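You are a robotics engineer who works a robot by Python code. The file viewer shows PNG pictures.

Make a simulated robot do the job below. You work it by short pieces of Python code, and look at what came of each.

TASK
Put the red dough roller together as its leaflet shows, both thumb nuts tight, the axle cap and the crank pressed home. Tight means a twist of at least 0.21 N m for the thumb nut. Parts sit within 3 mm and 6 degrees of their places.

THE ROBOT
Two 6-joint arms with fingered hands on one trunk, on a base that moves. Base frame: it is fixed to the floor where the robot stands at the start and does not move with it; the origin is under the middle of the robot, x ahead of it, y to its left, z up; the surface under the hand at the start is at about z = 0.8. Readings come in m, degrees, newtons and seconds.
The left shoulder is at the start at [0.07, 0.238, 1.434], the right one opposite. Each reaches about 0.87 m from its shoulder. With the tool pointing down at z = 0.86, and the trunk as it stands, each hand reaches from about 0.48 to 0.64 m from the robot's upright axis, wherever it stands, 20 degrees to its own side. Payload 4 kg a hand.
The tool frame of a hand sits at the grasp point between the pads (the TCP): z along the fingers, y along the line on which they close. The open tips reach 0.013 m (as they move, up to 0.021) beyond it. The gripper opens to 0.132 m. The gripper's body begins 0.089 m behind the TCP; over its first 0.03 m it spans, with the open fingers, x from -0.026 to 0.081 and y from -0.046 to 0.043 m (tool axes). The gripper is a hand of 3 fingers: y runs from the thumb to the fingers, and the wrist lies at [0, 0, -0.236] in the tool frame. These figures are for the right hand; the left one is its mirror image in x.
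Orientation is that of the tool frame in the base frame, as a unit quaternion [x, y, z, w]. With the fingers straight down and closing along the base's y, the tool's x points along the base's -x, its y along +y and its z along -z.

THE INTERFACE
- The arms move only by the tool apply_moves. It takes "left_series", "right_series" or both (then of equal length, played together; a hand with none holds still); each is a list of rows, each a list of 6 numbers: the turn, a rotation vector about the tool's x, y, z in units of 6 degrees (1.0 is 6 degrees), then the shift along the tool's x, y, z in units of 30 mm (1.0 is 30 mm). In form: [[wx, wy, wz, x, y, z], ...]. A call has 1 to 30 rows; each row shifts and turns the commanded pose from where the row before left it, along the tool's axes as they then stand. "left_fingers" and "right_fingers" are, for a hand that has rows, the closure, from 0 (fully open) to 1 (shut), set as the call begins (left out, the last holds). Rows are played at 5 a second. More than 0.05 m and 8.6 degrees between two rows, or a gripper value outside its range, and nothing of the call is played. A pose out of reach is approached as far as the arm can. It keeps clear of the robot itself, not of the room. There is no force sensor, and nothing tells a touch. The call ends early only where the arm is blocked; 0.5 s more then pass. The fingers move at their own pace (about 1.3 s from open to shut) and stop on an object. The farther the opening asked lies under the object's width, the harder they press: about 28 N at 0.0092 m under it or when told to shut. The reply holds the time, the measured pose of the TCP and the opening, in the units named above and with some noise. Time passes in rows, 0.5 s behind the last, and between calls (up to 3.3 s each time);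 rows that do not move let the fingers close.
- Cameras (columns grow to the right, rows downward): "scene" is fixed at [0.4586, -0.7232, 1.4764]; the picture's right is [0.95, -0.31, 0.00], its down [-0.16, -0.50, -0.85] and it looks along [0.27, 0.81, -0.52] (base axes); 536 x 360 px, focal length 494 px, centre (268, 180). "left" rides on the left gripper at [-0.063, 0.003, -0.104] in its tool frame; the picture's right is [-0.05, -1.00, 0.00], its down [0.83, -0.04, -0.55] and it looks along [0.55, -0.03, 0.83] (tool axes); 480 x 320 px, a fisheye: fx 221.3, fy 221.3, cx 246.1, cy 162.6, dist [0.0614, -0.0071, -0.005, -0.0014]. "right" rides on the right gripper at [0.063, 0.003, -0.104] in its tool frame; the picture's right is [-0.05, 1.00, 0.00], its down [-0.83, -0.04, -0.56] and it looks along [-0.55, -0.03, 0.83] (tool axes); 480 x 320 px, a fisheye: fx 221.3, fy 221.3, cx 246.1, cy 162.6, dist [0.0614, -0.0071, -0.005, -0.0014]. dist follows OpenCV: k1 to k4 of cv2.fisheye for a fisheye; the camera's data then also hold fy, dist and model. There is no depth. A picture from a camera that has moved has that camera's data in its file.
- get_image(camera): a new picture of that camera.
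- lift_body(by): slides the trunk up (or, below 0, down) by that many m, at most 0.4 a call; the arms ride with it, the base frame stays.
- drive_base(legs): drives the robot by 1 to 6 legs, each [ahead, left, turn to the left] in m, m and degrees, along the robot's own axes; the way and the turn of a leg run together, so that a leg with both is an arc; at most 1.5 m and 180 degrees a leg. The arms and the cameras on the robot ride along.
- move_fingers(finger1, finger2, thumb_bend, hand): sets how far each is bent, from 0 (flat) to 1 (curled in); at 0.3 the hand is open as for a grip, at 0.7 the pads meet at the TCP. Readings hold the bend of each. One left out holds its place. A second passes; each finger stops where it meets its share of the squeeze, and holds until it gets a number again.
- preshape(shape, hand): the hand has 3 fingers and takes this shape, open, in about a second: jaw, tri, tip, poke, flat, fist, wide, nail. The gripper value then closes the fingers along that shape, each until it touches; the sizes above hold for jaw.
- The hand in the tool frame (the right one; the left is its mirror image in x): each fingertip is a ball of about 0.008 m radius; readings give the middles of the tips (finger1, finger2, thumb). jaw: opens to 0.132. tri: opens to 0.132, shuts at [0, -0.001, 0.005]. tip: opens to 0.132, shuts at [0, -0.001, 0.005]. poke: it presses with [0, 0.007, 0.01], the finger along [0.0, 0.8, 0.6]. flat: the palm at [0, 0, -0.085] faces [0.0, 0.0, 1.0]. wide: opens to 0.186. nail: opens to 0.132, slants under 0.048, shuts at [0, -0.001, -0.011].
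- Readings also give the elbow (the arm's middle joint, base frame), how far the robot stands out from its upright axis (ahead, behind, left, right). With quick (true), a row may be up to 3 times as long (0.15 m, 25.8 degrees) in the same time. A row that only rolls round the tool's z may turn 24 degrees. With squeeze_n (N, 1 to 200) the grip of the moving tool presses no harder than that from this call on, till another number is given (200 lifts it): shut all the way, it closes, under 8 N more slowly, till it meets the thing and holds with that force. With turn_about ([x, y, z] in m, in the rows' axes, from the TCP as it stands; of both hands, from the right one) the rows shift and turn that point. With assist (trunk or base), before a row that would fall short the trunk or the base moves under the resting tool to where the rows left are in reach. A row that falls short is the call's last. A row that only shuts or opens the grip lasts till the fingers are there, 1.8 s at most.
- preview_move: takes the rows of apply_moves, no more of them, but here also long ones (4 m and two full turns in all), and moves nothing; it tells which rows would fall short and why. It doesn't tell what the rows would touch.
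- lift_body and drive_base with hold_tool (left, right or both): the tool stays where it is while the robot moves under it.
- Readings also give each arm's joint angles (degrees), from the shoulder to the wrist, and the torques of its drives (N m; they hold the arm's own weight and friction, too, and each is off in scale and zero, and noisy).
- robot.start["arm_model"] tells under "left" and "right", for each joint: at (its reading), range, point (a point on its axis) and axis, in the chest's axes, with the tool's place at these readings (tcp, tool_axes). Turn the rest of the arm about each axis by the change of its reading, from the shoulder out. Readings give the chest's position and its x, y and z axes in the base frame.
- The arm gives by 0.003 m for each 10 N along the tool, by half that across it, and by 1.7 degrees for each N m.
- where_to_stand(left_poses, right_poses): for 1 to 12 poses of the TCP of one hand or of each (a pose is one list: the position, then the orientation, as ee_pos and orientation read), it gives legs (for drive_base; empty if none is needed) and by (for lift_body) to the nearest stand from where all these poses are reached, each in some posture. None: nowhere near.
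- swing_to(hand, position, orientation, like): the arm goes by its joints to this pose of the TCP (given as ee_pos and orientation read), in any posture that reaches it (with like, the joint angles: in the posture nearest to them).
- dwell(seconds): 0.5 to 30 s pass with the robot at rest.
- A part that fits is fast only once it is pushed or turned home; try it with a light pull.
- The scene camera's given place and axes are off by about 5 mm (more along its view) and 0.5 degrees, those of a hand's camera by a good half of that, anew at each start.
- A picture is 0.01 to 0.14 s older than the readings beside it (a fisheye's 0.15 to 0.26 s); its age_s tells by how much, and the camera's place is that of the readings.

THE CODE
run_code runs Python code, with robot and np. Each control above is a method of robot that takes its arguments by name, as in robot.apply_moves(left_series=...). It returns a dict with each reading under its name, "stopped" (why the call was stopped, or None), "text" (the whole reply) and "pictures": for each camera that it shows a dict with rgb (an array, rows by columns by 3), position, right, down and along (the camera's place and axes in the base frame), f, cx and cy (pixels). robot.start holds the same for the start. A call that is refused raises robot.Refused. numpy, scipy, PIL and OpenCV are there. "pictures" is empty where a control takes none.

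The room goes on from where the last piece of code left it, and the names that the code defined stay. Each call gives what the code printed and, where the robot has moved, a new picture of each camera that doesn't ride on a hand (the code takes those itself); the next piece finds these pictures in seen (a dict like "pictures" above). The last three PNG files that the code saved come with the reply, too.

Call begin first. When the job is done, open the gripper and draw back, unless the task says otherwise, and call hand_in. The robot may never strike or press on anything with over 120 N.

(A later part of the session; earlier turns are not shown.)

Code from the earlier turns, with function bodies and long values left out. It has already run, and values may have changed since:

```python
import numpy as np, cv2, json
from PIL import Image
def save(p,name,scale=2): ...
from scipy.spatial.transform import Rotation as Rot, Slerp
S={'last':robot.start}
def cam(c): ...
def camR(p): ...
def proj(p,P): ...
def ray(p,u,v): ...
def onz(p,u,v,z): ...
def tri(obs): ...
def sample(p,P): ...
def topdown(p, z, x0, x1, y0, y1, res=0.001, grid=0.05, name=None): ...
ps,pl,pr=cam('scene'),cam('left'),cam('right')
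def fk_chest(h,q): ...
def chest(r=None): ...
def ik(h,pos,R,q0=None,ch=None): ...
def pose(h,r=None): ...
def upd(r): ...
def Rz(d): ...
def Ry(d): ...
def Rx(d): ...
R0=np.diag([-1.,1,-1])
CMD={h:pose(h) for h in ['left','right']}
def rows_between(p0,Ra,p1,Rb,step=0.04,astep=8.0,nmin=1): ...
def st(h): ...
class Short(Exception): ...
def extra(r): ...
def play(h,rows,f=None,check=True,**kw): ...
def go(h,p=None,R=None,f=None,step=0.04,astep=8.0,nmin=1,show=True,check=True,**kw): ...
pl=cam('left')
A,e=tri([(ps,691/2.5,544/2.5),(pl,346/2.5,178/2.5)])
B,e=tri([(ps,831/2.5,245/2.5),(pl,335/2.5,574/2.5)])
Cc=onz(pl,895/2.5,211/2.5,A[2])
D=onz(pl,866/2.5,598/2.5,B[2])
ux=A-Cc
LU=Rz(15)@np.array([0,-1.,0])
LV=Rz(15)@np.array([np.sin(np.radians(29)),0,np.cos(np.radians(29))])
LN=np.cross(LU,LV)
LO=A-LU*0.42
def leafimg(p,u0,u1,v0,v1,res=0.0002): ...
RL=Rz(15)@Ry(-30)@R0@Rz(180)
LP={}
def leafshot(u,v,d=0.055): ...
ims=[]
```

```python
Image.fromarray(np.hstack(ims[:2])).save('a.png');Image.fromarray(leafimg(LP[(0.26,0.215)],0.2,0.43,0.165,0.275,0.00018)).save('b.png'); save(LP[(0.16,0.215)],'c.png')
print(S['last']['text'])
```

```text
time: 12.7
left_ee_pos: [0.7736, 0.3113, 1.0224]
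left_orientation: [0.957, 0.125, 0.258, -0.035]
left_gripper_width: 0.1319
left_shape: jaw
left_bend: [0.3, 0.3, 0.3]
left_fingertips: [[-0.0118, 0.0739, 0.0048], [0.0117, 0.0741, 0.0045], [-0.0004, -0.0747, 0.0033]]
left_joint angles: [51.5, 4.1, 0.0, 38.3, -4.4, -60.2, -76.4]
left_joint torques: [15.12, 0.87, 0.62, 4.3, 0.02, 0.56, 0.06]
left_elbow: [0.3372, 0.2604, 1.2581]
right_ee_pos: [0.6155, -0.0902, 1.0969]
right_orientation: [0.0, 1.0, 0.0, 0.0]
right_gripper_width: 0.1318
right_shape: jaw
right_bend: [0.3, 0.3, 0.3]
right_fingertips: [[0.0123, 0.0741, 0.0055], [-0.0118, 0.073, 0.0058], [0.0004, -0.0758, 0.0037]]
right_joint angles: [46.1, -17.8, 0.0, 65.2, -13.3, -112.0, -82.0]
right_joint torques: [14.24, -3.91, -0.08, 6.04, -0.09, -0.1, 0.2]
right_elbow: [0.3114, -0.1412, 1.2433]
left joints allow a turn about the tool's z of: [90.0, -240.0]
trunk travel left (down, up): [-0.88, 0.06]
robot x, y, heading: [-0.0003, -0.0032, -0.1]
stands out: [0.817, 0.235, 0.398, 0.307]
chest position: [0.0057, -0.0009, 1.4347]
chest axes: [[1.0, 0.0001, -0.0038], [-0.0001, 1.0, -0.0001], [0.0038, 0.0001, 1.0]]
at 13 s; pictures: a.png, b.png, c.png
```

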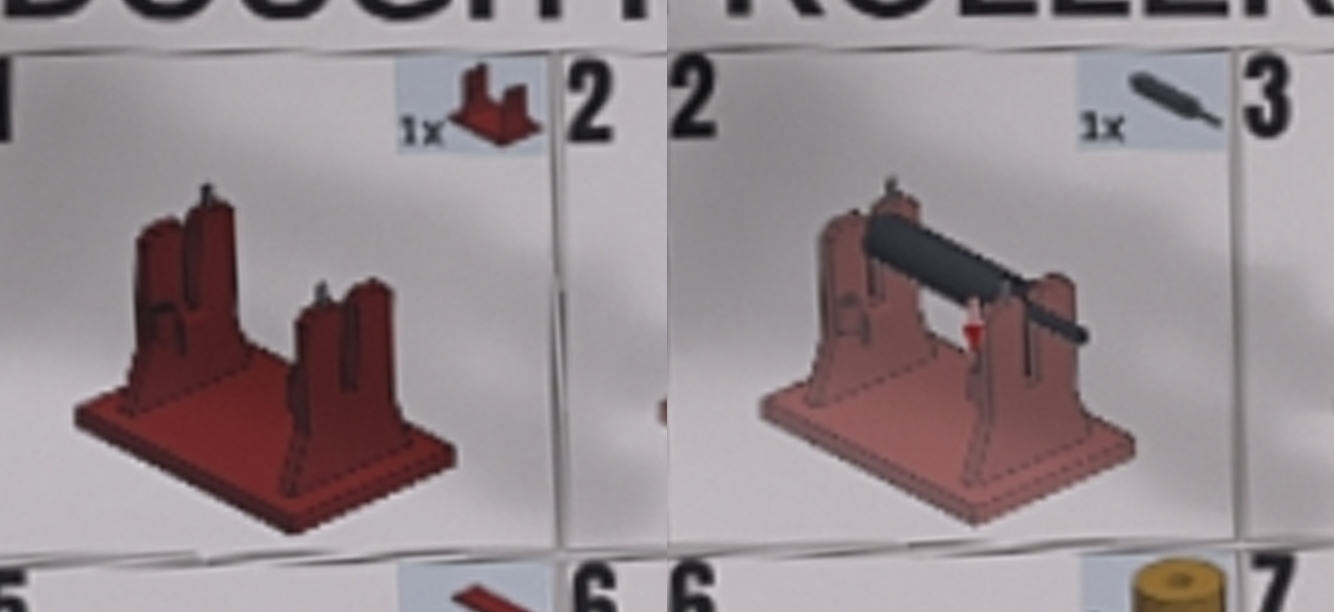

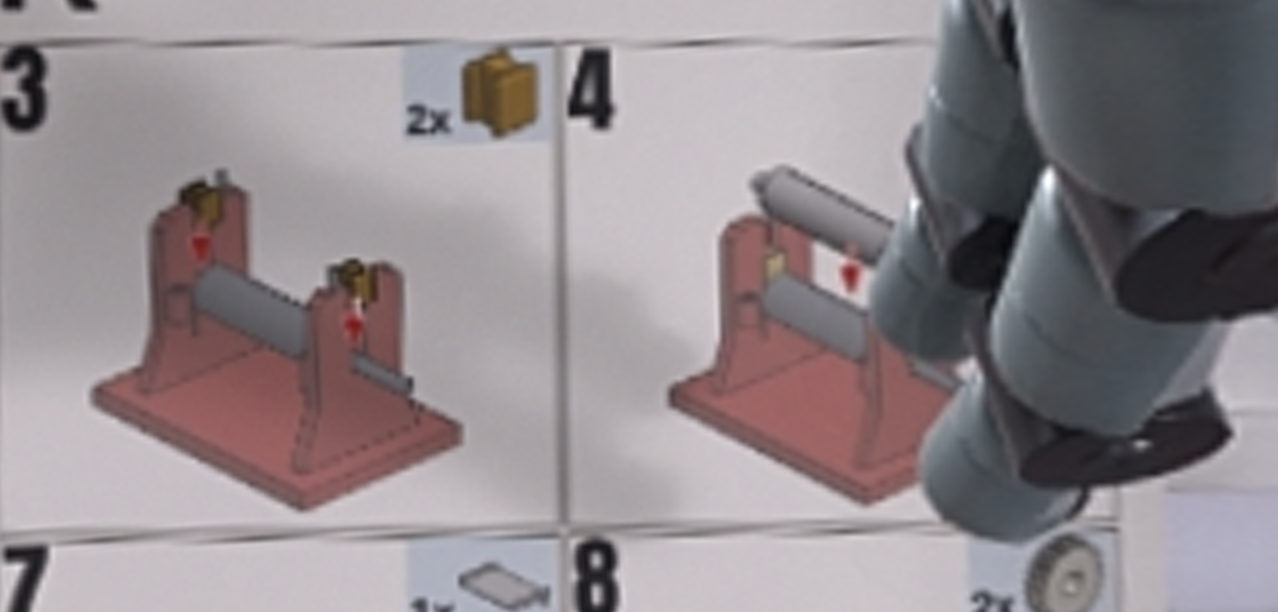

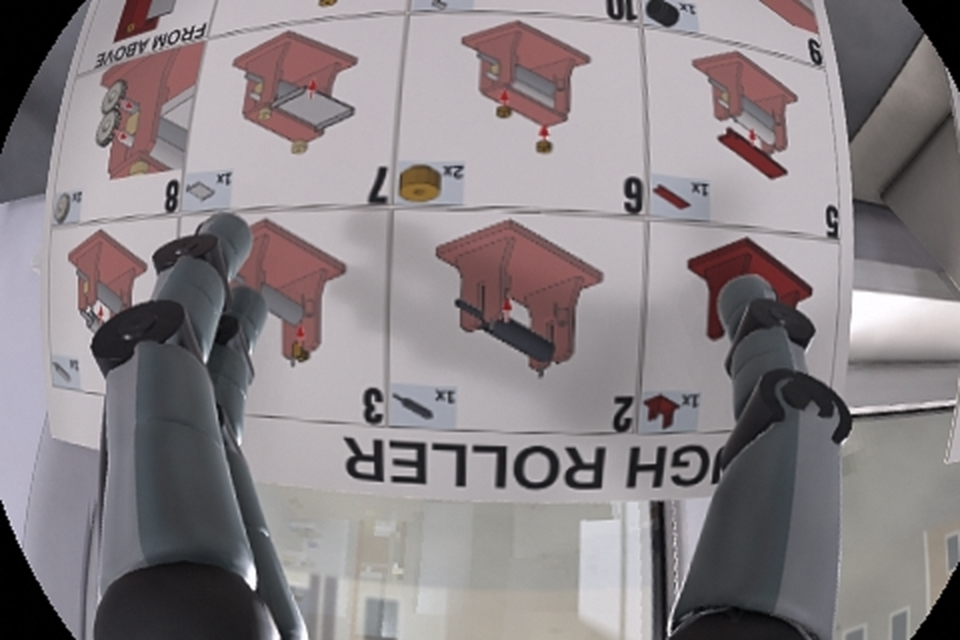

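```python
def resync(hs=('left','right')):
    for h in hs: CMD[h]=pose(h)
r=upd(robot.lift_body(by=-0.1,hold_tool='left')); print(extra(r)); st('left'); resync()
ims=[]
p=leafshot(0.35,0.215); ims.append(leafimg(p,0.30,0.42,0.165,0.275,0.00018))
for u in [0.36,0.26,0.16,0.06]:
    p=leafshot(u,0.135); ims.append(leafimg(p,u-0.06,u+0.06,0.08,0.19,0.00018))
H=min(i.shape[0] for i in ims)
ims=[i[:H] for i in ims]
Image.fromarray(np.hstack([ims[0],ims[4]])).save('a.png');Image.fromarray(np.hstack([ims[3],ims[2]])).save('b.png');Image.fromarray(ims[1]).save('c.png')
```

```text
[]
left t=15.4 pos [0.7729 0.3128 1.0226] err mm [-0.6 -2.1  1.3] rot err [ 0.08 -0.17 -0.11] w 0.1319 q [53.0, 4.6, 0.0, 53.4, -3.4, -76.6, -78.1]
left t=17.1 pos [0.7989 0.2306 1.0184] err mm [ 2.1  2.6 -2.9] rot err [ 0.16  0.1  -0.09] w 0.1319 q [60.6, -3.8, 0.0, 38.4, -11.5, -70.4, -71.1]
left t=19.0 pos [0.762  0.2101 0.9482] err mm [ 0.1  1.8 -3.2] rot err [ 0.16  0.1  -0.09] w 0.1319 q [48.3, -6.2, 0.0, 48.5, -14.5, -68.5, -69.6]
left t=20.7 pos [0.736  0.3064 0.9497] err mm [-0.   1.5 -1.7] rot err [ 0.16  0.1  -0.09] w 0.1319 q [41.4, 4.3, 0.0, 61.3, -3.5, -73.3, -76.9]
left t=23.0 pos [0.7098 0.402  0.9508] err mm [-0.3  0.5 -0.6] rot err [ 0.16  0.1  -0.09] w 0.1319 q [37.7, 16.0, 0.0, 65.4, 8.6, -73.9, -81.7]
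left t=24.7 pos [0.6838 0.4991 0.9503] err mm [-0.4  1.  -1.1] rot err [ 0.05  0.08 -0.11] w 0.1319 q [35.9, 27.8, 0.0, 62.5, 21.3, -70.7, -87.6]
at 25 s; pictures: scene, a.png, b.png, c.png
```

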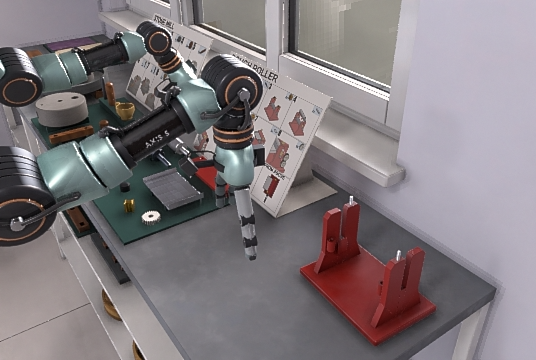

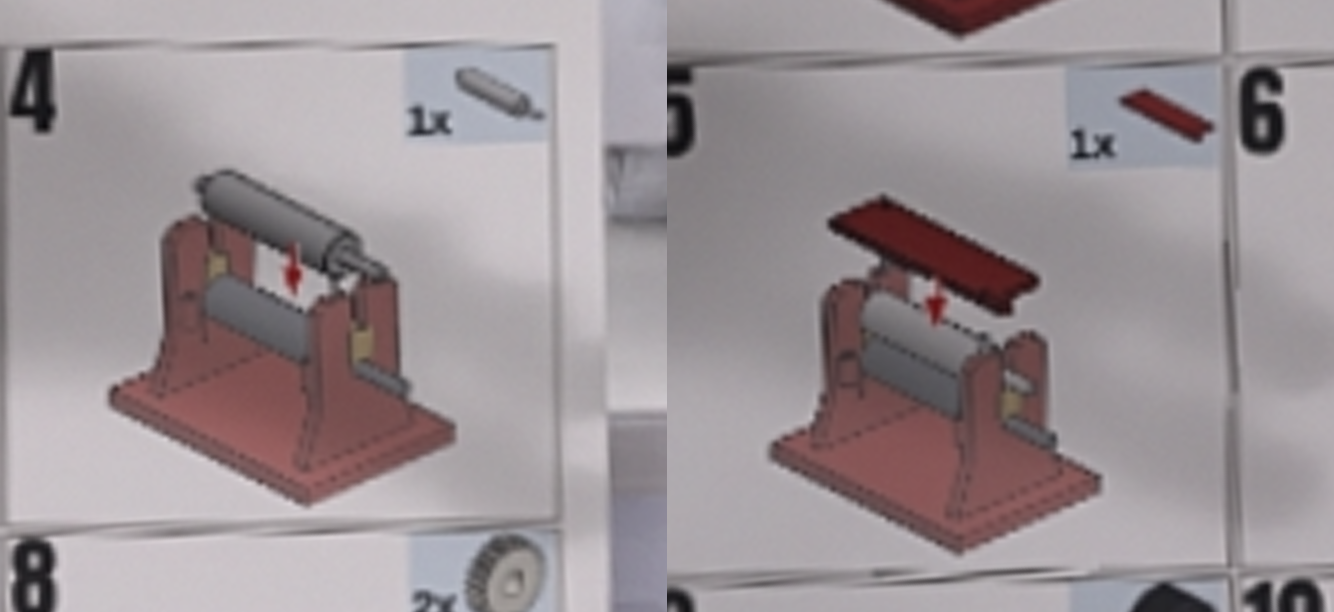

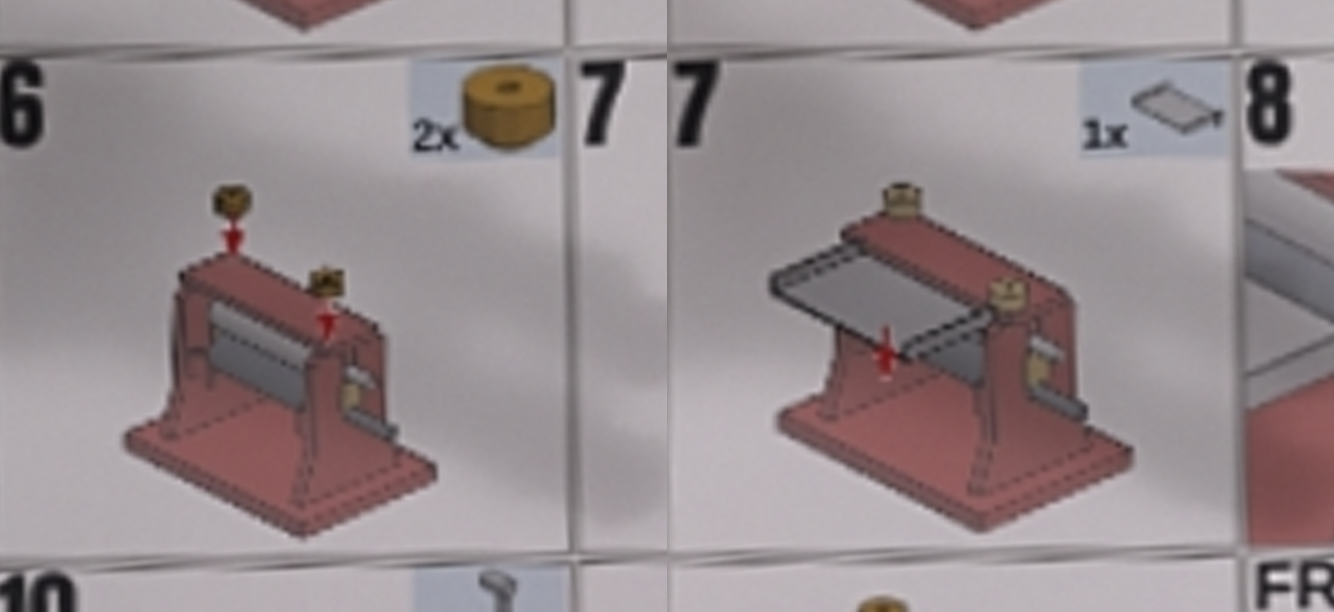

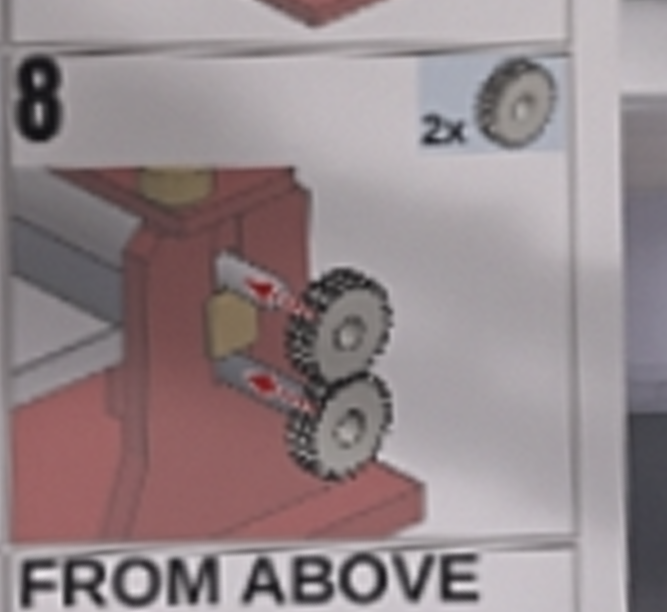

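```python
ims=[]
for u in [0.06,0.16,0.26,0.36]:
    p=leafshot(u,0.085,0.052); ims.append(leafimg(p,u-0.06,u+0.06,-0.005,0.105,0.00018))
H=min(i.shape[0] for i in ims)
ims=[i[:H] for i in ims]
Image.fromarray(np.hstack([ims[0],ims[1]])).save('a.png');Image.fromarray(np.hstack([ims[2],ims[3]])).save('b.png'); save(LP[(0.26,0.085)],'c.png',2.5)
```

```text
left t=26.0 pos [0.6626 0.4939 0.9043] err mm [-0.8  1.4 -1.9] rot err [ 0.14 -0.02  0.02] w 0.1319 q [29.8, 27.4, 0.0, 64.0, 21.7, -66.1, -86.4]
left t=27.6 pos [0.688  0.3956 0.9042] err mm [-1.3 -0.3 -2. ] rot err [ 0.16 -0.15  0.03] w 0.1319 q [31.3, 15.5, 0.0, 67.6, 8.4, -69.7, -80.5]
left t=29.6 pos [0.7144 0.2987 0.9041] err mm [-0.7 -0.6 -2.1] rot err [ 0.03 -0.03 -0.01] w 0.1319 q [35.5, 3.4, 0.0, 63.0, -4.5, -69.1, -75.8]
left t=31.2 pos [0.7402 0.2028 0.9039] err mm [-0.8  0.1 -2.3] rot err [0.13 0.09 0.02] w 0.1319 q [42.6, -7.0, 0.0, 50.4, -16.1, -64.9, -68.4]
at 32 s; pictures: scene, a.png, b.png, c.png
```

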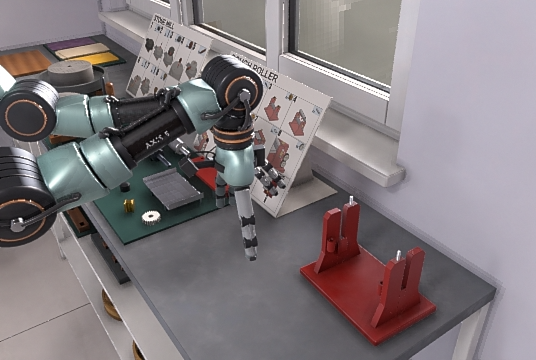

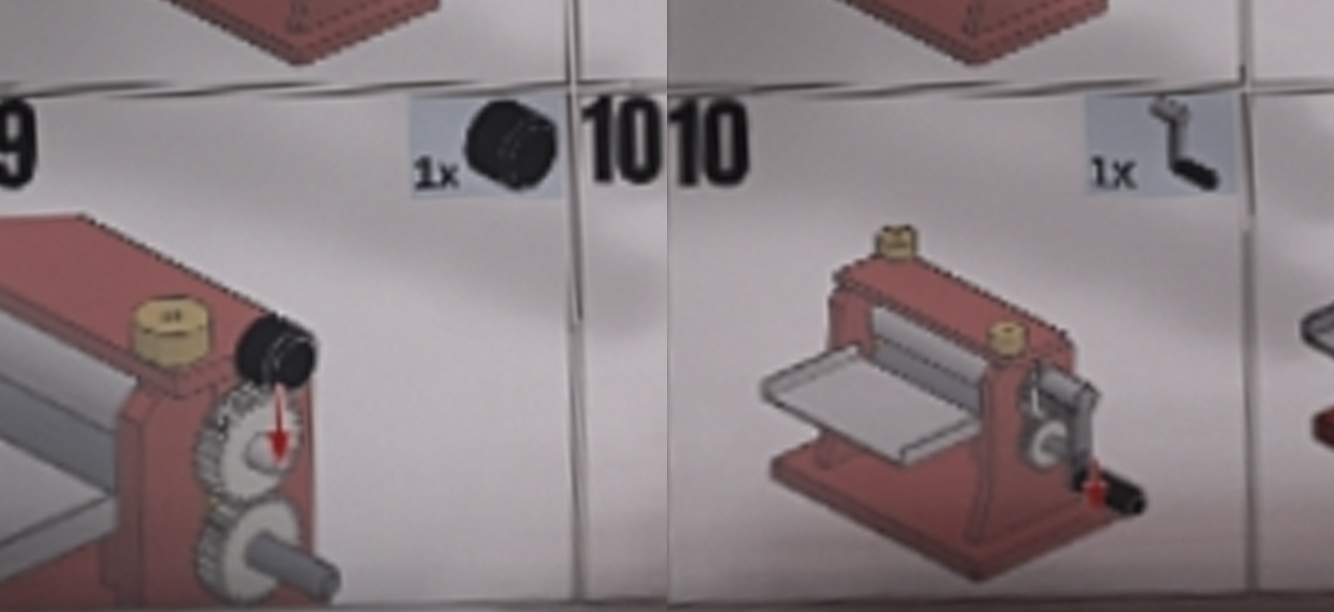

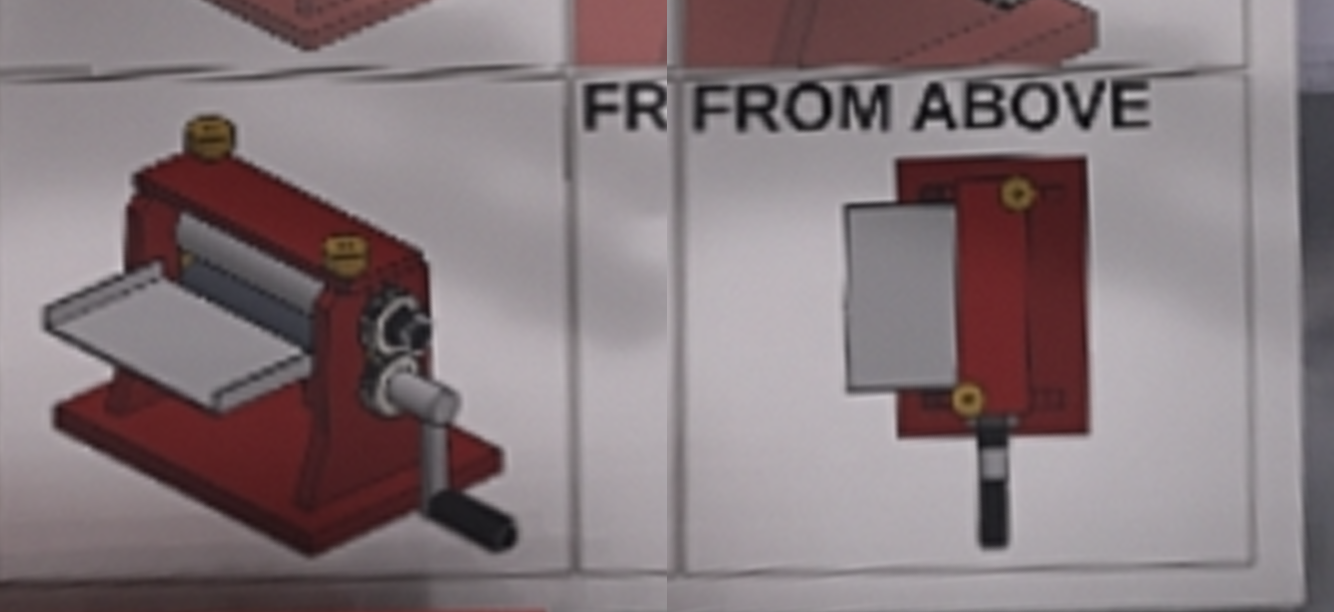

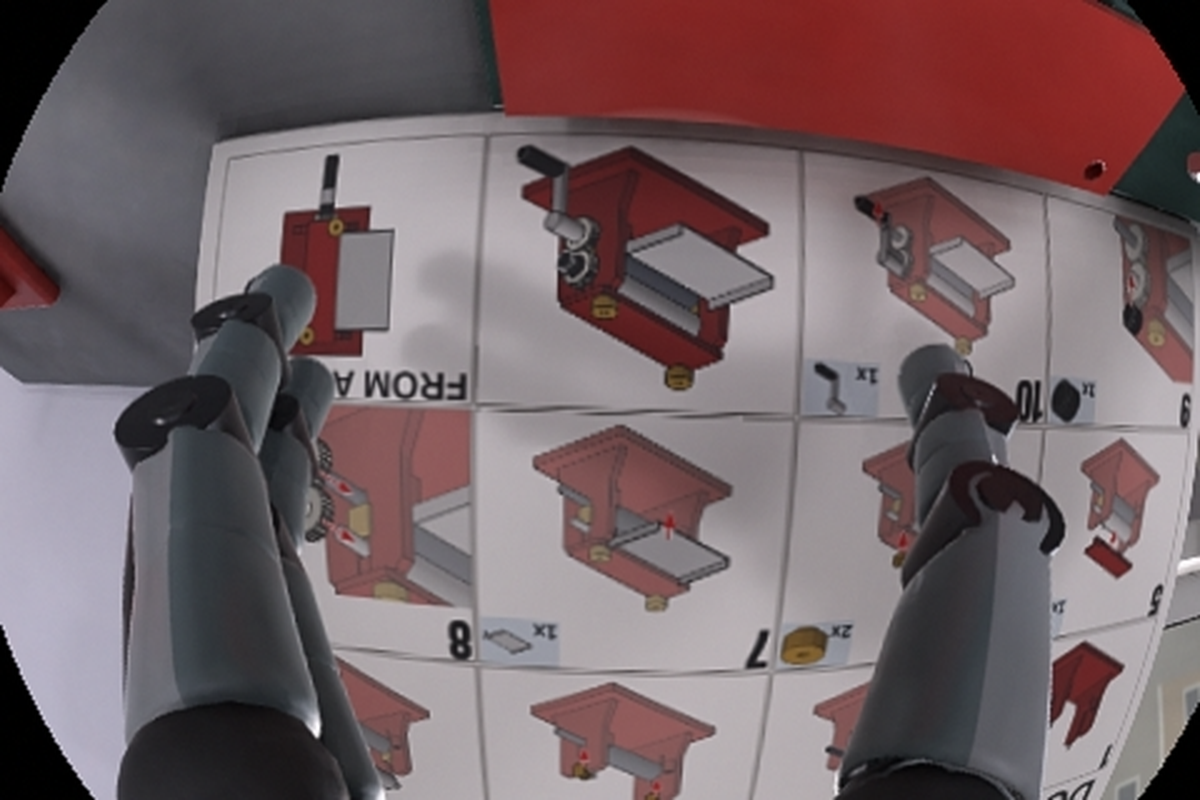

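```python
import time
go('left',[0.62,0.30,1.0],RL)
def mount(p,r,h):
    P,R=pose(h,r); return R.T@(p['position']-P), R.T@camR(p)
for i in range(5):
    r=upd(robot.dwell(seconds=0.5)); p=cam('left'); print(r['left_ee_pos'],r['left_orientation'],p['position'],p['along'],p['right'],mount(p,r,'left')[0])
for i in range(3):
    r=play('left',[[0]*6]); p=cam('left'); print(r['left_ee_pos'],r['left_orientation'],p['position'],p['along'],p['right'],mount(p,r,'left')[0])
print(robot.get_image(camera='left')['text'])
```

```text
left t=33.2 pos [0.6186 0.3008 0.9967] err mm [-1.4  0.8 -3.3] rot err [ 0.19 -0.15 -0.08] w 0.1319 q [22.8, 6.3, 0.0, 100.6, -1.3, -94.1, -76.4]
[0.6181, 0.3012, 0.9969] [0.958, 0.126, 0.256, -0.035] [0.517  0.2695 1.0556] [ 0.858   0.2606 -0.4426] [-0.301   0.9534 -0.0221] [-0.0624  0.0043 -0.1037]
[0.6182, 0.3011, 0.997] [0.958, 0.126, 0.256, -0.035] [0.517  0.2694 1.0557] [ 0.8581  0.2604 -0.4425] [-0.3009  0.9534 -0.0223] [-0.0625  0.0042 -0.1038]
[0.6183, 0.301, 0.9969] [0.958, 0.126, 0.256, -0.035] [0.5171 0.2694 1.0556] [ 0.8581  0.2604 -0.4426] [-0.3009  0.9534 -0.0222] [-0.0625  0.0041 -0.1037]
[0.6183, 0.3011, 0.9969] [0.958, 0.126, 0.256, -0.035] [0.5171 0.2694 1.0556] [ 0.8581  0.2605 -0.4426] [-0.3009  0.9534 -0.0221] [-0.0625  0.0042 -0.1038]
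[0.6182, 0.3011, 0.9969] [0.958, 0.126, 0.256, -0.035] [0.5171 0.2694 1.0556] [ 0.8581  0.2605 -0.4426] [-0.3009  0.9534 -0.0221] [-0.0624  0.0043 -0.1037]
[0.6182, 0.3011, 0.9969] [0.958, 0.126, 0.256, -0.035] [0.5171 0.2694 1.0556] [ 0.8581  0.2605 -0.4426] [-0.3009  0.9534 -0.0221] [-0.0624  0.0043 -0.1037]
[0.6182, 0.3011, 0.9969] [0.958, 0.126, 0.256, -0.035] [0.5171 0.2694 1.0556] [ 0.8581  0.2605 -0.4426] [-0.3009  0.9534 -0.0221] [-0.0624  0.0043 -0.1037]
[0.6182, 0.3011, 0.9969] [0.958, 0.126, 0.256, -0.035] [0.5171 0.2694 1.0556] [ 0.8581  0.2605 -0.4426] [-0.3009  0.9534 -0.0221] [-0.0624  0.0043 -0.1037]
taken
at 37 s; pictures: scene
```

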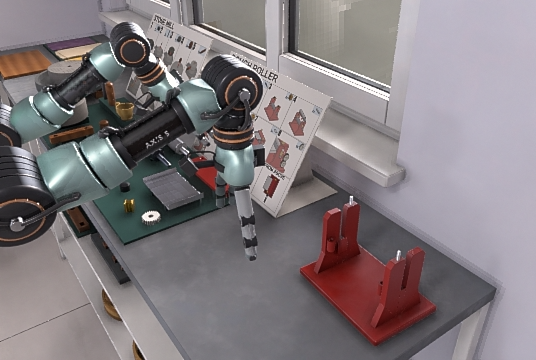

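```python
SH=[]
def snap(h,tag=None,wait=0.5):
    if wait: upd(robot.dwell(seconds=wait))
    p=cam(h); p['hand']=h; p['r']={k:v for k,v in S['last'].items() if k not in('pictures','text')}; p['tag']=tag; SH.append(p); p['id']=len(SH)-1
    return p
def RT(yaw,tilt,roll=0):  # tool z leans by tilt toward heading yaw ; roll about tool z
    return Rz(yaw)@Ry(-tilt)@R0@Rz(roll)
def T2B(X,Y,Z): return Rz(15)@np.array([X,Y,Z])
def B2T(P): return Rz(-15)@np.array(P)
for P in [(0.49,0.23,0),(0.36,0.59,0),(0.43,0.60,0),(0.6,0.6,0),(0.68,0.35,0),(0.85,-0.12,0)]: print(B2T(P))
views=[(T2B(0.58,0.15,0.97),RT(15,20,180)),(T2B(0.56,0.30,0.97),RT(15,20,180)),(T2B(0.52,0.40,1.0),RT(15,20,180)),(T2B(0.55,0.36,1.0),RT(15,20,90)),(T2B(0.55,0.22,0.97),RT(15,20,90)),
(T2B(0.62,0.12,0.97),RT(15,33,0)),(T2B(0.62,0.26,0.97),RT(15,33,0)),(T2B(0.60,0.40,1.0),RT(15,33,0))]
q=None
for P,R in views:
    q,e=ik('left',P,R,q); print(q,round(e,2))
```

```text
[0.5328 0.0953 0.    ]
[0.5004 0.4767 0.    ]
[0.5706 0.4683 0.    ]
[0.7348 0.4243 0.    ]
[0.7474 0.1621 0.    ]
[ 0.79   -0.3359  0.    ]
[  12.6075    9.2722    0.      112.7895    4.3399 -105.9664  -73.5643] 0.0
[ -5.3634  56.8371   0.     115.7569  45.6595 -82.6004 -53.5411] 0.0
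[-20.617   90.0122   0.     110.235   69.4496 -64.714  -47.4863] 46.04
[-20.465   90.0117   0.     113.4134  66.7855 -59.6421  46.3655] 15.32
[   2.9763   30.7698    0.      120.0743   24.9057 -100.9679   28.3317] 0.0
[ 10.7158   1.3254   0.     110.9987  -6.831  -89.658  103.2151] 0.0
[  1.4317  38.4164   0.     112.6963  25.1972 -79.9099 118.4196] 0.0
[-24.2632  90.0059   0.     106.588   56.7245 -45.4669 138.7986] 22.92
at 37 s; pictures: none, as the robot has not moved
```

```python
views=[(T2B(0.60,0.13,0.95),RT(15,15,180)),(T2B(0.60,0.28,0.95),RT(15,15,180)),(T2B(0.60,0.40,0.98),RT(15,10,180)),(T2B(0.60,0.40,0.98),RT(15,10,90)),(T2B(0.60,0.24,0.96),RT(15,10,90)),
(T2B(0.60,0.12,0.96),RT(15,20,0)),(T2B(0.60,0.26,0.96),RT(15,20,0)),(T2B(0.62,0.40,0.98),RT(15,25,0)),(T2B(0.74,0.38,0.98),RT(15,33,0))]
q=None
for P,R in views:
    q,e=ik('left',P,R,q); print(q,round(e,2))
print(B2T(LO),B2T(LO+LV*0.3))
ids=[]
for P,R in views[:8]:
    go('left',P,R); ids.append(snap('left')['id'])
def sheet(ids,name,s=1.4,cols=2):
    ims=[cv2.resize(SH[i]['rgb'],None,fx=s,fy=s,interpolation=cv2.INTER_CUBIC) for i in ids]
    for im,i in zip(ims,ids): cv2.putText(im,str(i),(5,25),0,0.9,(255,255,0),2)
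    while len(ims)%cols: ims.append(np.zeros_like(ims[0]))
    Image.fromarray(np.vstack([np.hstack(ims[i:i+cols]) for i in range(0,len(ims),cols)])).save(name)
sheet(ids[:4],'a.png');sheet(ids[4:],'b.png')
for i in ids: print(mount(SH[i],SH[i]['r'],'left')[0], SH[i]['position']-pose('left',SH[i]['r'])[0]-pose('left',SH[i]['r'])[1]@np.array([-0.063,0.003,-0.104]))
```

```text
[  18.4791    5.5243    0.      102.0415    1.7832 -105.9698  -75.3681] 0.0
[ 10.0015  37.7928   0.     102.57    34.0694 -95.9046 -68.1547] 0.0
[  7.6617  59.5846   0.      91.8528  57.0102 -88.9779 -73.5688] 0.0
[  7.6602  59.5943   0.      91.8394  57.02   -88.9689  16.4202] 0.0
[  17.3774   28.1574    0.      100.1501   26.5742 -106.7978   19.009 ] 0.0
[  16.154     2.7885    0.      106.3334   -2.3118 -103.092   103.7797] 0.0
[  7.8438  36.0341   0.     108.0092  30.2917 -94.0285 114.3299] 0.0
[ -8.5059  71.8373   0.      99.4453  59.5392 -61.887  117.3279] 0.0
[ 22.1279  43.2136   0.      77.0906  37.0874 -69.6496  96.2417] 0.0
[0.7725 0.364  0.8066] [0.9179 0.364  1.069 ]
left t=37.8 pos [0.5453 0.2829 0.9498] err mm [-0.6  2.  -0.2] rot err [ 0.09  0.17 -0.03] w 0.1319 q [18.1, 5.7, 0.0, 102.7, 1.8, -106.4, -75.5]
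left t=40.0 pos [0.5093 0.427  0.95  ] err mm [2.2 1.2 0. ] rot err [ 0.09  0.17 -0.03] w 0.1319 q [10.1, 37.8, 0.0, 102.9, 33.9, -96.4, -68.1]
left t=41.8 pos [0.4745 0.5422 0.9772] err mm [-1.5  0.5 -2.8] rot err [-0.07  0.27 -0.12] w 0.1319 q [7.0, 60.1, 0.0, 92.5, 57.5, -88.8, -73.0]
left t=45.0 pos [0.4774 0.543  0.9788] err mm [ 1.4  1.3 -1.2] rot err [0.27 0.22 0.28] w 0.1319 q [6.7, 60.4, 0.0, 92.9, 57.4, -88.6, 17.6]
left t=47.1 pos [0.5167 0.3873 0.9598] err mm [-0.7  0.2 -0.2] rot err [0.21 0.13 0.11] w 0.1319 q [17.1, 28.0, 0.0, 101.0, 26.1, -107.4, 19.4]
left t=50.6 pos [0.5479 0.2706 0.9578] err mm [-0.6 -0.6 -2.2] rot err [-0.13  0.35  0.04] w 0.1319 q [15.8, 2.8, 0.0, 106.8, -2.4, -103.4, 103.9]
left t=52.3 pos [0.5098 0.4066 0.9573] err mm [-2.5  0.2 -2.7] rot err [-0.22  0.34 -0.09] w 0.1319 q [7.2, 36.2, 0.0, 109.0, 30.4, -94.3, 114.9]
left t=54.5 pos [0.4946 0.547  0.9771] err mm [-0.7  0.2 -2.9] rot err [0.01 0.43 0.08] w 0.1319 q [-9.4, 72.9, 0.0, 100.2, 59.8, -61.6, 118.4]
[-0.0631  0.0038 -0.1023] [ 0.0006 -0.0007 -0.0017]
[-0.0607  0.0021 -0.1047] [0.0018 0.0014 0.0012]
[-0.0622  0.0038 -0.1054] [ 0.0007 -0.0006  0.0015]
[-0.063   0.0009 -0.1048] [-0.0021 -0.0005  0.0004]
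[-0.0632  0.0039 -0.1037] [ 0.0009  0.     -0.0002]
[-0.0635  0.004  -0.104 ] [0.0002 0.0011 0.0002]
[-0.0614  0.0023 -0.1038] [-0.0012 -0.001  -0.0007]
[-0.0633  0.0029 -0.1043] [ 0.0002 -0.0001  0.0004]
at 55 s; pictures: scene, a.png, b.png
```

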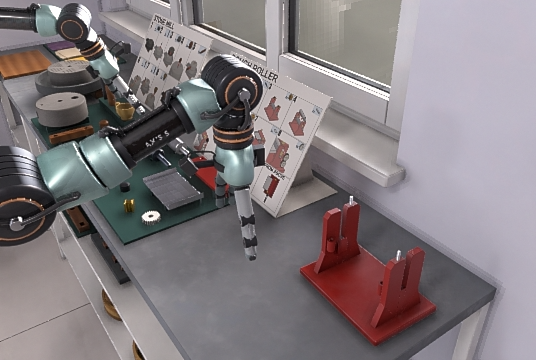

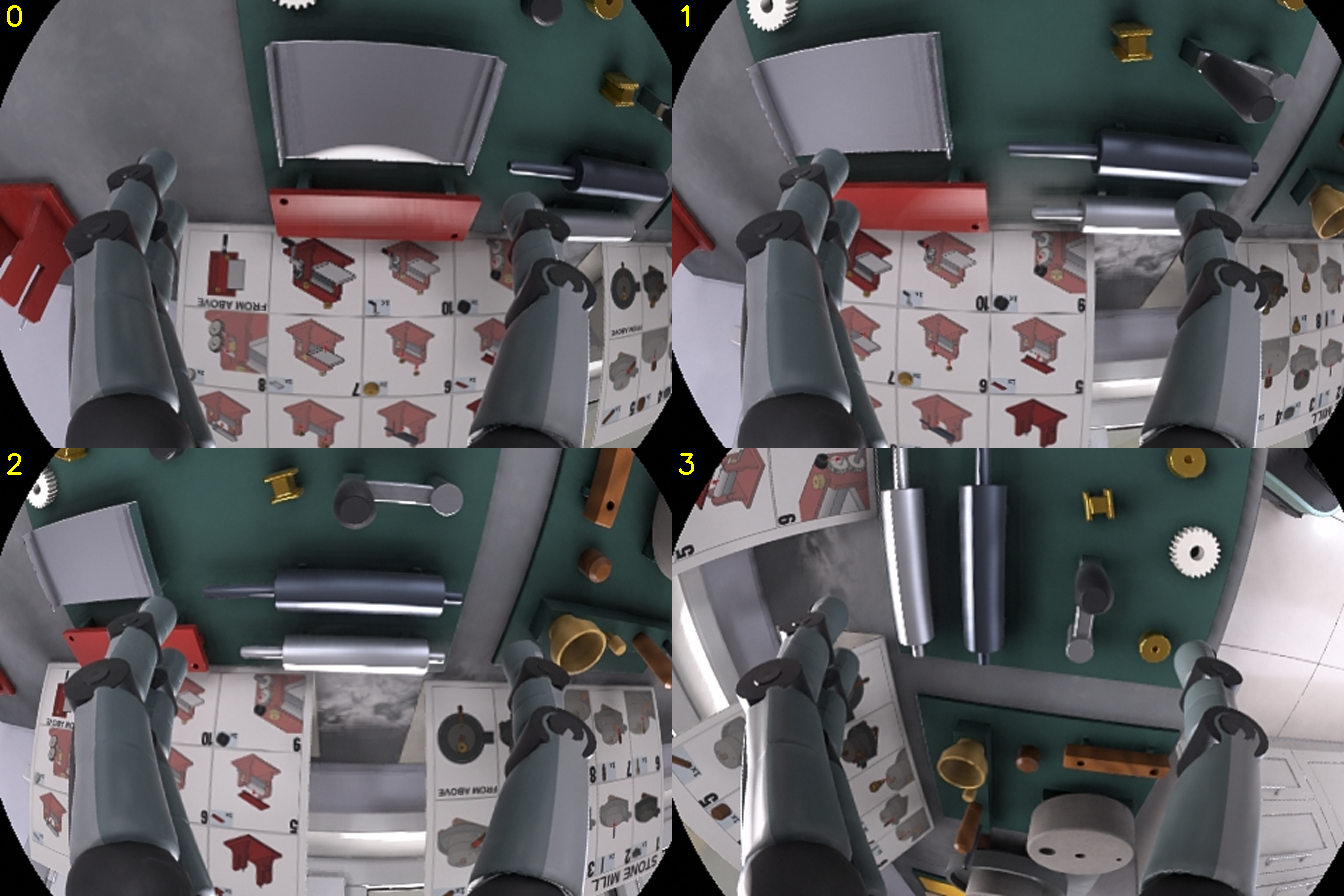

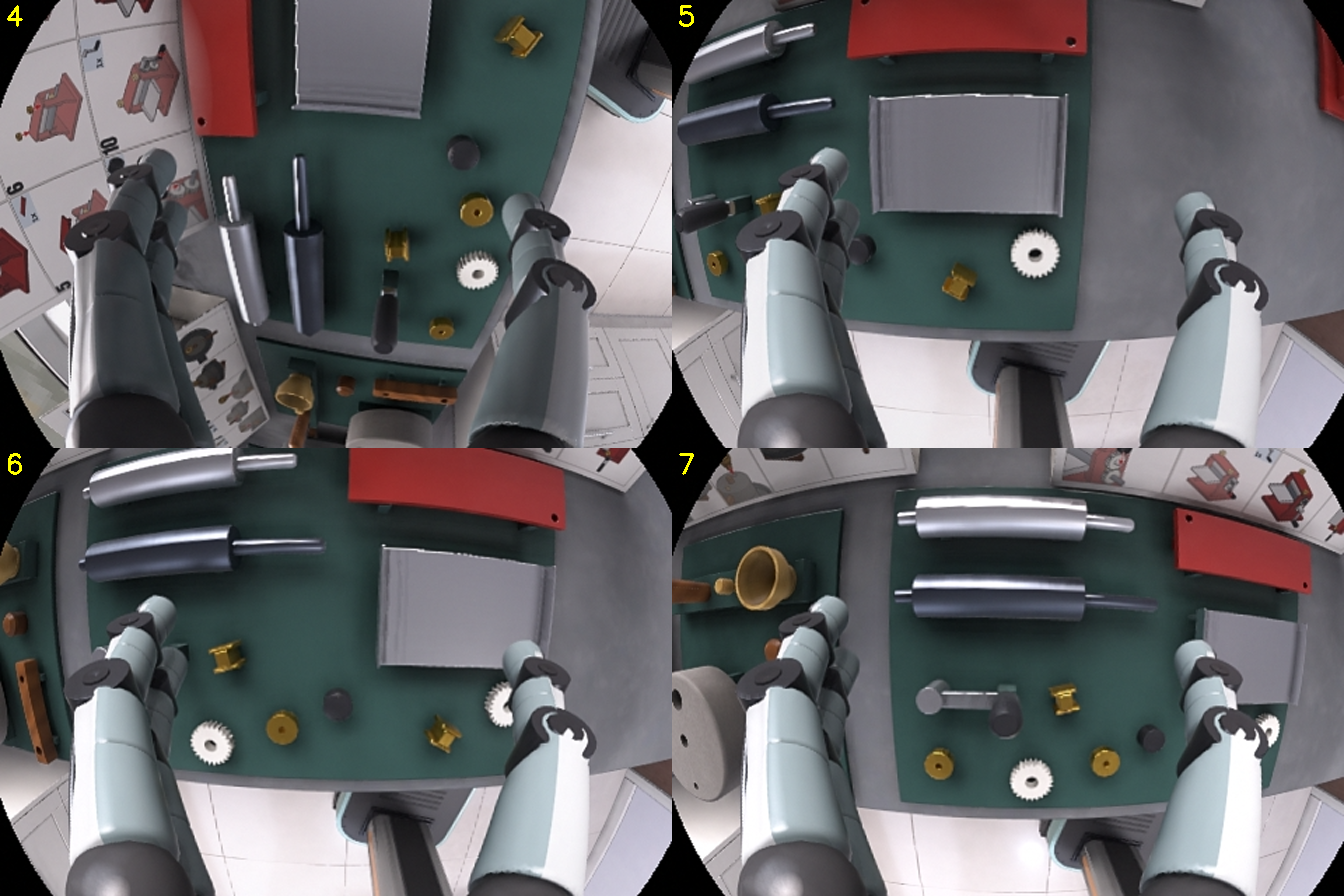

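```python
for i,(P,R) in zip(ids,views): SH[i]['cmd']=(P,R); SH[i]['ses']=0
SES={'left':0,'right':100}
def snap(h,tag=None,wait=0.5):
    if wait: upd(robot.dwell(seconds=wait))
    p=cam(h); p['hand']=h; p['r']={k:v for k,v in S['last'].items() if k not in('pictures','text')}; p['tag']=tag; SH.append(p); p['id']=len(SH)-1
    p['cmd']=CMD[h]; p['ses']=SES[h]
    return p
cv=[(T2B(0.70,0.30,0.99),RT(15,50,0)),(T2B(0.72,0.20,1.0),RT(15,70,0)),(T2B(0.72,0.16,1.02),RT(15,75,0)),(T2B(0.72,0.20,1.0),RT(15,55,45)),(T2B(0.72,0.16,1.0),RT(15,55,90)),(T2B(0.72,0.10,1.0),RT(5,40,90)),(T2B(0.72,0.15,1.0),RT(15,40,135)),
(T2B(0.72,0.15,1.0),RT(15,30,180)),(T2B(0.72,0.15,0.95),RT(15,5,180)),(T2B(0.72,0.15,0.97),RT(15,50,180)),(T2B(0.72,0.25,0.99),RT(-10,35,180)),(T2B(0.72,0.18,0.99),RT(15,40,225)),(T2B(0.72,0.22,0.99),RT(15,50,255)),(T2B(0.66,0.18,1.02),RT(15,25,180))]
q=None
for P,R in cv:
    q,e=ik('left',P,R,q); print(q,round(e,2), 'dist to leaflet',round((P-LO)@LN,3))
```

```text
[  2.5618  41.4861   0.     102.5241  21.0488 -56.2633 117.9028] 0.0 dist to leaflet 0.152
[  3.0079  17.0611   0.     101.4179 -10.9718 -38.4542 119.5554] 0.0 dist to leaflet 0.14
[  3.9881   8.9265   0.     102.0298 -20.0177 -35.1055 119.1275] 0.0 dist to leaflet 0.149
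[ 10.2553  18.9506   0.     102.3285   1.8856 -59.7522  65.7698] 0.0 dist to leaflet 0.14
[ 12.2905  10.6781   0.     101.6175  -4.8156 -60.9539  18.1753] 0.0 dist to leaflet 0.14
[ 23.8571   5.6332   0.      94.5179   2.2391 -78.5067   4.9321] 0.0 dist to leaflet 0.14
[ 22.4753   9.8337   0.      96.0665  -0.1538 -79.7548 -30.5958] 0.0 dist to leaflet 0.14
[ 29.6646  10.2073   0.      89.2702   2.7612 -89.7848 -77.0468] 0.0 dist to leaflet 0.14
[ 47.7588   9.5869   0.      54.3089   5.7561 -97.4535 -80.8533] 0.0 dist to leaflet 0.115
[ 14.1278   8.5647   0.      96.852   -4.9342 -62.7241 -73.0735] 0.0 dist to leaflet 0.125
[  21.0394   35.7614    0.       87.274    42.1003  -74.4897 -101.4803] 0.0 dist to leaflet 0.135
[  20.448    15.1604    0.       95.9561    4.9166  -77.6255 -119.6718] 0.0 dist to leaflet 0.135
[  11.7102   22.8453    0.      100.2126    7.6849  -63.6646 -144.9552] 0.0 dist to leaflet 0.135
[  24.3339   16.7807    0.      102.6693   10.7501 -102.5408  -74.0232] 0.0 dist to leaflet 0.202
at 55 s; pictures: none, as the robot has not moved
```

```python
cid=[]
go('left',T2B(0.66,0.36,1.03),RT(15,35,0))
for P,R in cv:
    go('left',P,R); cid.append(snap('left')['id'])
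sheet(cid,'a.png',0.7,4)
```

```text
left t=55.9 pos [0.5453 0.5154 1.0288] err mm [ 1.  -3.2 -1.2] rot err [-0.    0.25  0.19] w 0.1319 q [-0.2, 65.6, 0.0, 105.3, 48.4, -65.8, 122.0]
left t=56.9 pos [0.5975 0.4704 0.9897] err mm [-1.  -0.6 -0.3] rot err [0.17 0.3  0.05] w 0.1319 q [2.1, 41.8, 0.0, 103.5, 20.7, -56.8, 118.5]
left t=58.5 pos [0.643  0.3804 0.9983] err mm [-0.7  0.9 -1.7] rot err [ 0.04 -0.04  0.17] w 0.1319 q [2.3, 17.3, 0.0, 102.2, -11.4, -38.6, 120.1]
left t=60.5 pos [0.6545 0.3418 1.0175] err mm [ 0.4  0.9 -2.5] rot err [-0.09  0.32  0.17] w 0.1319 q [3.6, 8.9, 0.0, 102.7, -20.1, -35.6, 119.2]
left t=62.8 pos [0.6426 0.3811 0.9987] err mm [-1.1  1.6 -1.3] rot err [0.13 0.15 0.16] w 0.1319 q [9.8, 19.0, 0.0, 103.1, 1.5, -60.1, 66.0]
left t=64.9 pos [0.6546 0.3409 0.9979] err mm [ 0.5  0.  -2.1] rot err [ 0.34  0.27 -0.06] w 0.1319 q [11.9, 10.6, 0.0, 102.2, -5.1, -61.1, 17.9]
left t=66.6 pos [0.6702 0.2819 0.9976] err mm [ 0.6 -1.  -2.4] rot err [ 0.2  -0.07  0.16] w 0.1319 q [23.3, 5.2, 0.0, 95.4, 1.5, -78.6, 5.0]
left t=69.2 pos [0.6568 0.3333 0.9985] err mm [ 0.2  2.1 -1.5] rot err [-0.26  0.19  0.2 ] w 0.1319 q [22.1, 10.1, 0.0, 96.8, 0.1, -80.2, -30.2]
left t=71.4 pos [0.6566 0.3329 0.9989] err mm [-0.   1.7 -1.1] rot err [ 0.03  0.45 -0.23] w 0.1319 q [29.3, 10.5, 0.0, 90.2, 3.0, -90.5, -77.2]
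left t=73.1 pos [0.656  0.3318 0.947 ] err mm [-0.6  0.6 -3. ] rot err [-0.24  0.35  0.05] w 0.1319 q [46.7, 9.8, 0.0, 56.3, 6.2, -98.6, -80.8]
left t=75.4 pos [0.6573 0.3331 0.9685] err mm [ 0.7  1.9 -1.5] rot err [0.14 0.15 0.16] w 0.1319 q [13.5, 8.7, 0.0, 97.8, -5.1, -62.9, -72.8]
left t=77.3 pos [0.6286 0.428  0.9896] err mm [-2.2  0.2 -0.4] rot err [-0.02 -0.05  0.13] w 0.1319 q [19.9, 36.5, 0.0, 88.9, 42.5, -74.5, -100.4]
left t=79.0 pos [0.6485 0.3595 0.9898] err mm [-0.4 -0.7 -0.2] rot err [0.41 0.14 0.04] w 0.1319 q [19.8, 15.2, 0.0, 97.2, 4.6, -78.2, -119.5]
left t=80.8 pos [0.6359 0.401  0.9893] err mm [-2.6  2.1 -0.7] rot err [ 0.22  0.31 -0.06] w 0.1319 q [11.1, 23.1, 0.0, 101.3, 7.6, -64.2, -144.8]
left t=83.6 pos [0.5916 0.3449 1.0186] err mm [ 0.7  0.2 -1.4] rot err [0.07 0.08 0.55] w 0.1319 q [23.8, 16.8, 0.0, 103.6, 10.5, -103.0, -73.5]
at 84 s; pictures: scene, a.png
```

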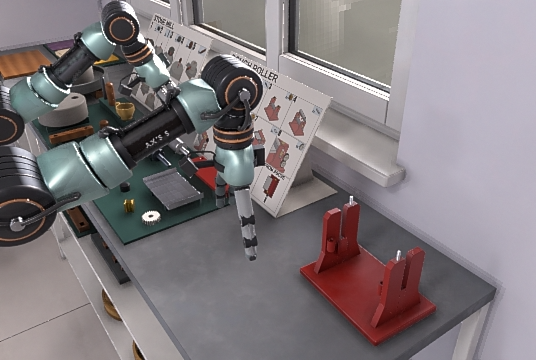

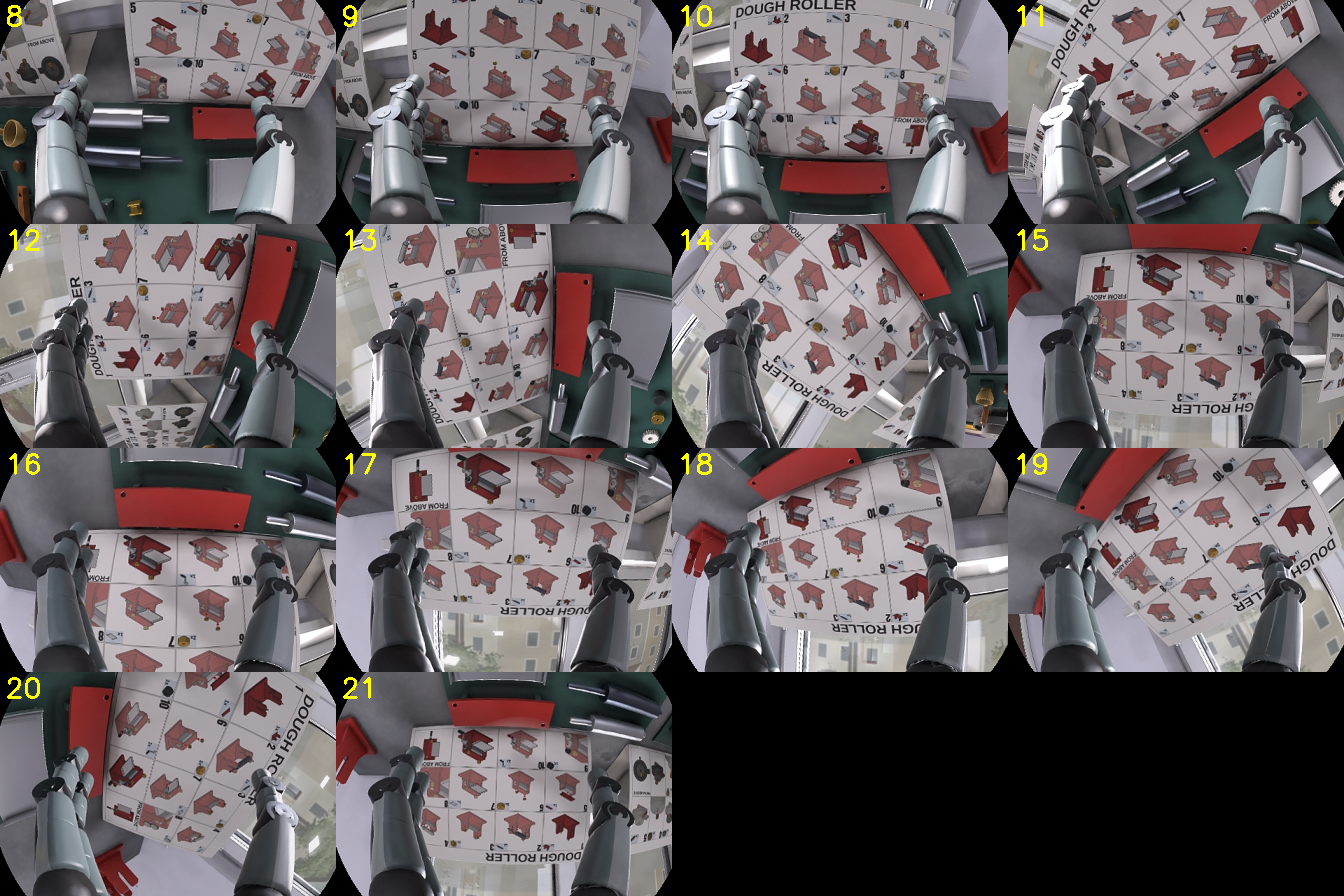

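```python
def nomM(h):
    ms=[mount(p,p['r'],h) for p in SH if p['hand']==h]
    return np.mean([m[0] for m in ms],0), Rot.from_matrix([m[1] for m in ms]).mean().as_matrix()
NOM={'left':nomM('left')}; print(NOM['left'])
def fmask(h):
    m=np.ones((320,480),np.uint8)
    cv2.fillPoly(m,[np.array([[38,320],[42,160],[70,115],[100,98],[132,104],[140,150],[135,230],[160,320]]),np.array([[328,320],[355,220],[352,140],[380,130],[415,160],[432,215],[430,320]])],0)
    if h=='right': m=np.roll(m[:,::-1],13,1).copy()
    yy,xx=np.mgrid[:320,:480]; m[np.hypot(xx-246,yy-162)>235]=0
    m[:3]=0;m[-3:]=0
    return m
RES=0.0006
us=np.arange(0,0.42,RES); vs=np.arange(0.3,0,-RES); U_,V_=np.meshgrid(us,vs); GRID=LO+U_[...,None]*LU+V_[...,None]*LV
def rect(p):
    uv=proj(p,GRID).astype(np.float32)
    g=cv2.cvtColor(p['rgb'],cv2.COLOR_RGB2GRAY).astype(np.float32)
    return cv2.GaussianBlur(cv2.remap(g,uv[...,0],uv[...,1],cv2.INTER_CUBIC),(0,0),1.0), cv2.remap(fmask(p['hand']),uv[...,0],uv[...,1],cv2.INTER_NEAREST)
REF,REFM=rect(SH[21])
HW=16
pts=cv2.goodFeaturesToTrack(REF,250,0.02,14,mask=cv2.erode(REFM,np.ones((2*HW+3,2*HW+3),np.uint8),borderValue=0),blockSize=9).reshape(-1,2).astype(int)
pts=pts[(pts[:,0]>35)&(pts[:,0]<len(us)-35)&(pts[:,1]>35)&(pts[:,1]<len(vs)-35)]
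print(len(pts))
def track(p,SR=16):
    im,m=rect(p); out=[]
    for j,(x,y) in enumerate(pts):
        T=REF[y-HW:y+HW+1,x-HW:x+HW+1]; W=im[y-HW-SR:y+HW+SR+1,x-HW-SR:x+HW+SR+1]
        c=cv2.matchTemplate(W,T,cv2.TM_CCOEFF_NORMED); _,mx,_,(a,b)=cv2.minMaxLoc(c)
        if mx<0.88 or a in(0,2*SR) or b in(0,2*SR): continue
        xx,yy=x+a-SR,y+b-SR
        if m[yy-HW:yy+HW+1,xx-HW:xx+HW+1].min()==0: continue
        dx=0.5*(c[b,a-1]-c[b,a+1])/(c[b,a-1]-2*c[b,a]+c[b,a+1]); dy=0.5*(c[b-1,a]-c[b+1,a])/(c[b-1,a]-2*c[b,a]+c[b+1,a])
        P=LO+(xx+dx)*RES*LU+(0.3-(yy+dy)*RES)*LV
        out.append((j,*proj(p,P)))
    return np.array(out)
use=[0,1,2,4]+cid
OBS={i:track(SH[i]) for i in use}
print({i:len(o) for i,o in OBS.items()})
```

```text
(array([-0.063 ,  0.0031, -0.1044]), array([[-0.0521,  0.8305,  0.5545],
       [-0.9986, -0.0433, -0.029 ],
       [-0.0001, -0.5553,  0.8316]]))
194
{0: 129, 1: 91, 2: 30, 4: 22, 8: 83, 9: 153, 10: 172, 11: 134, 12: 149, 13: 150, 14: 163, 15: 170, 16: 87, 17: 172, 18: 176, 19: 161, 20: 165, 21: 194}
at 84 s; pictures: none, as the robot has not moved
```

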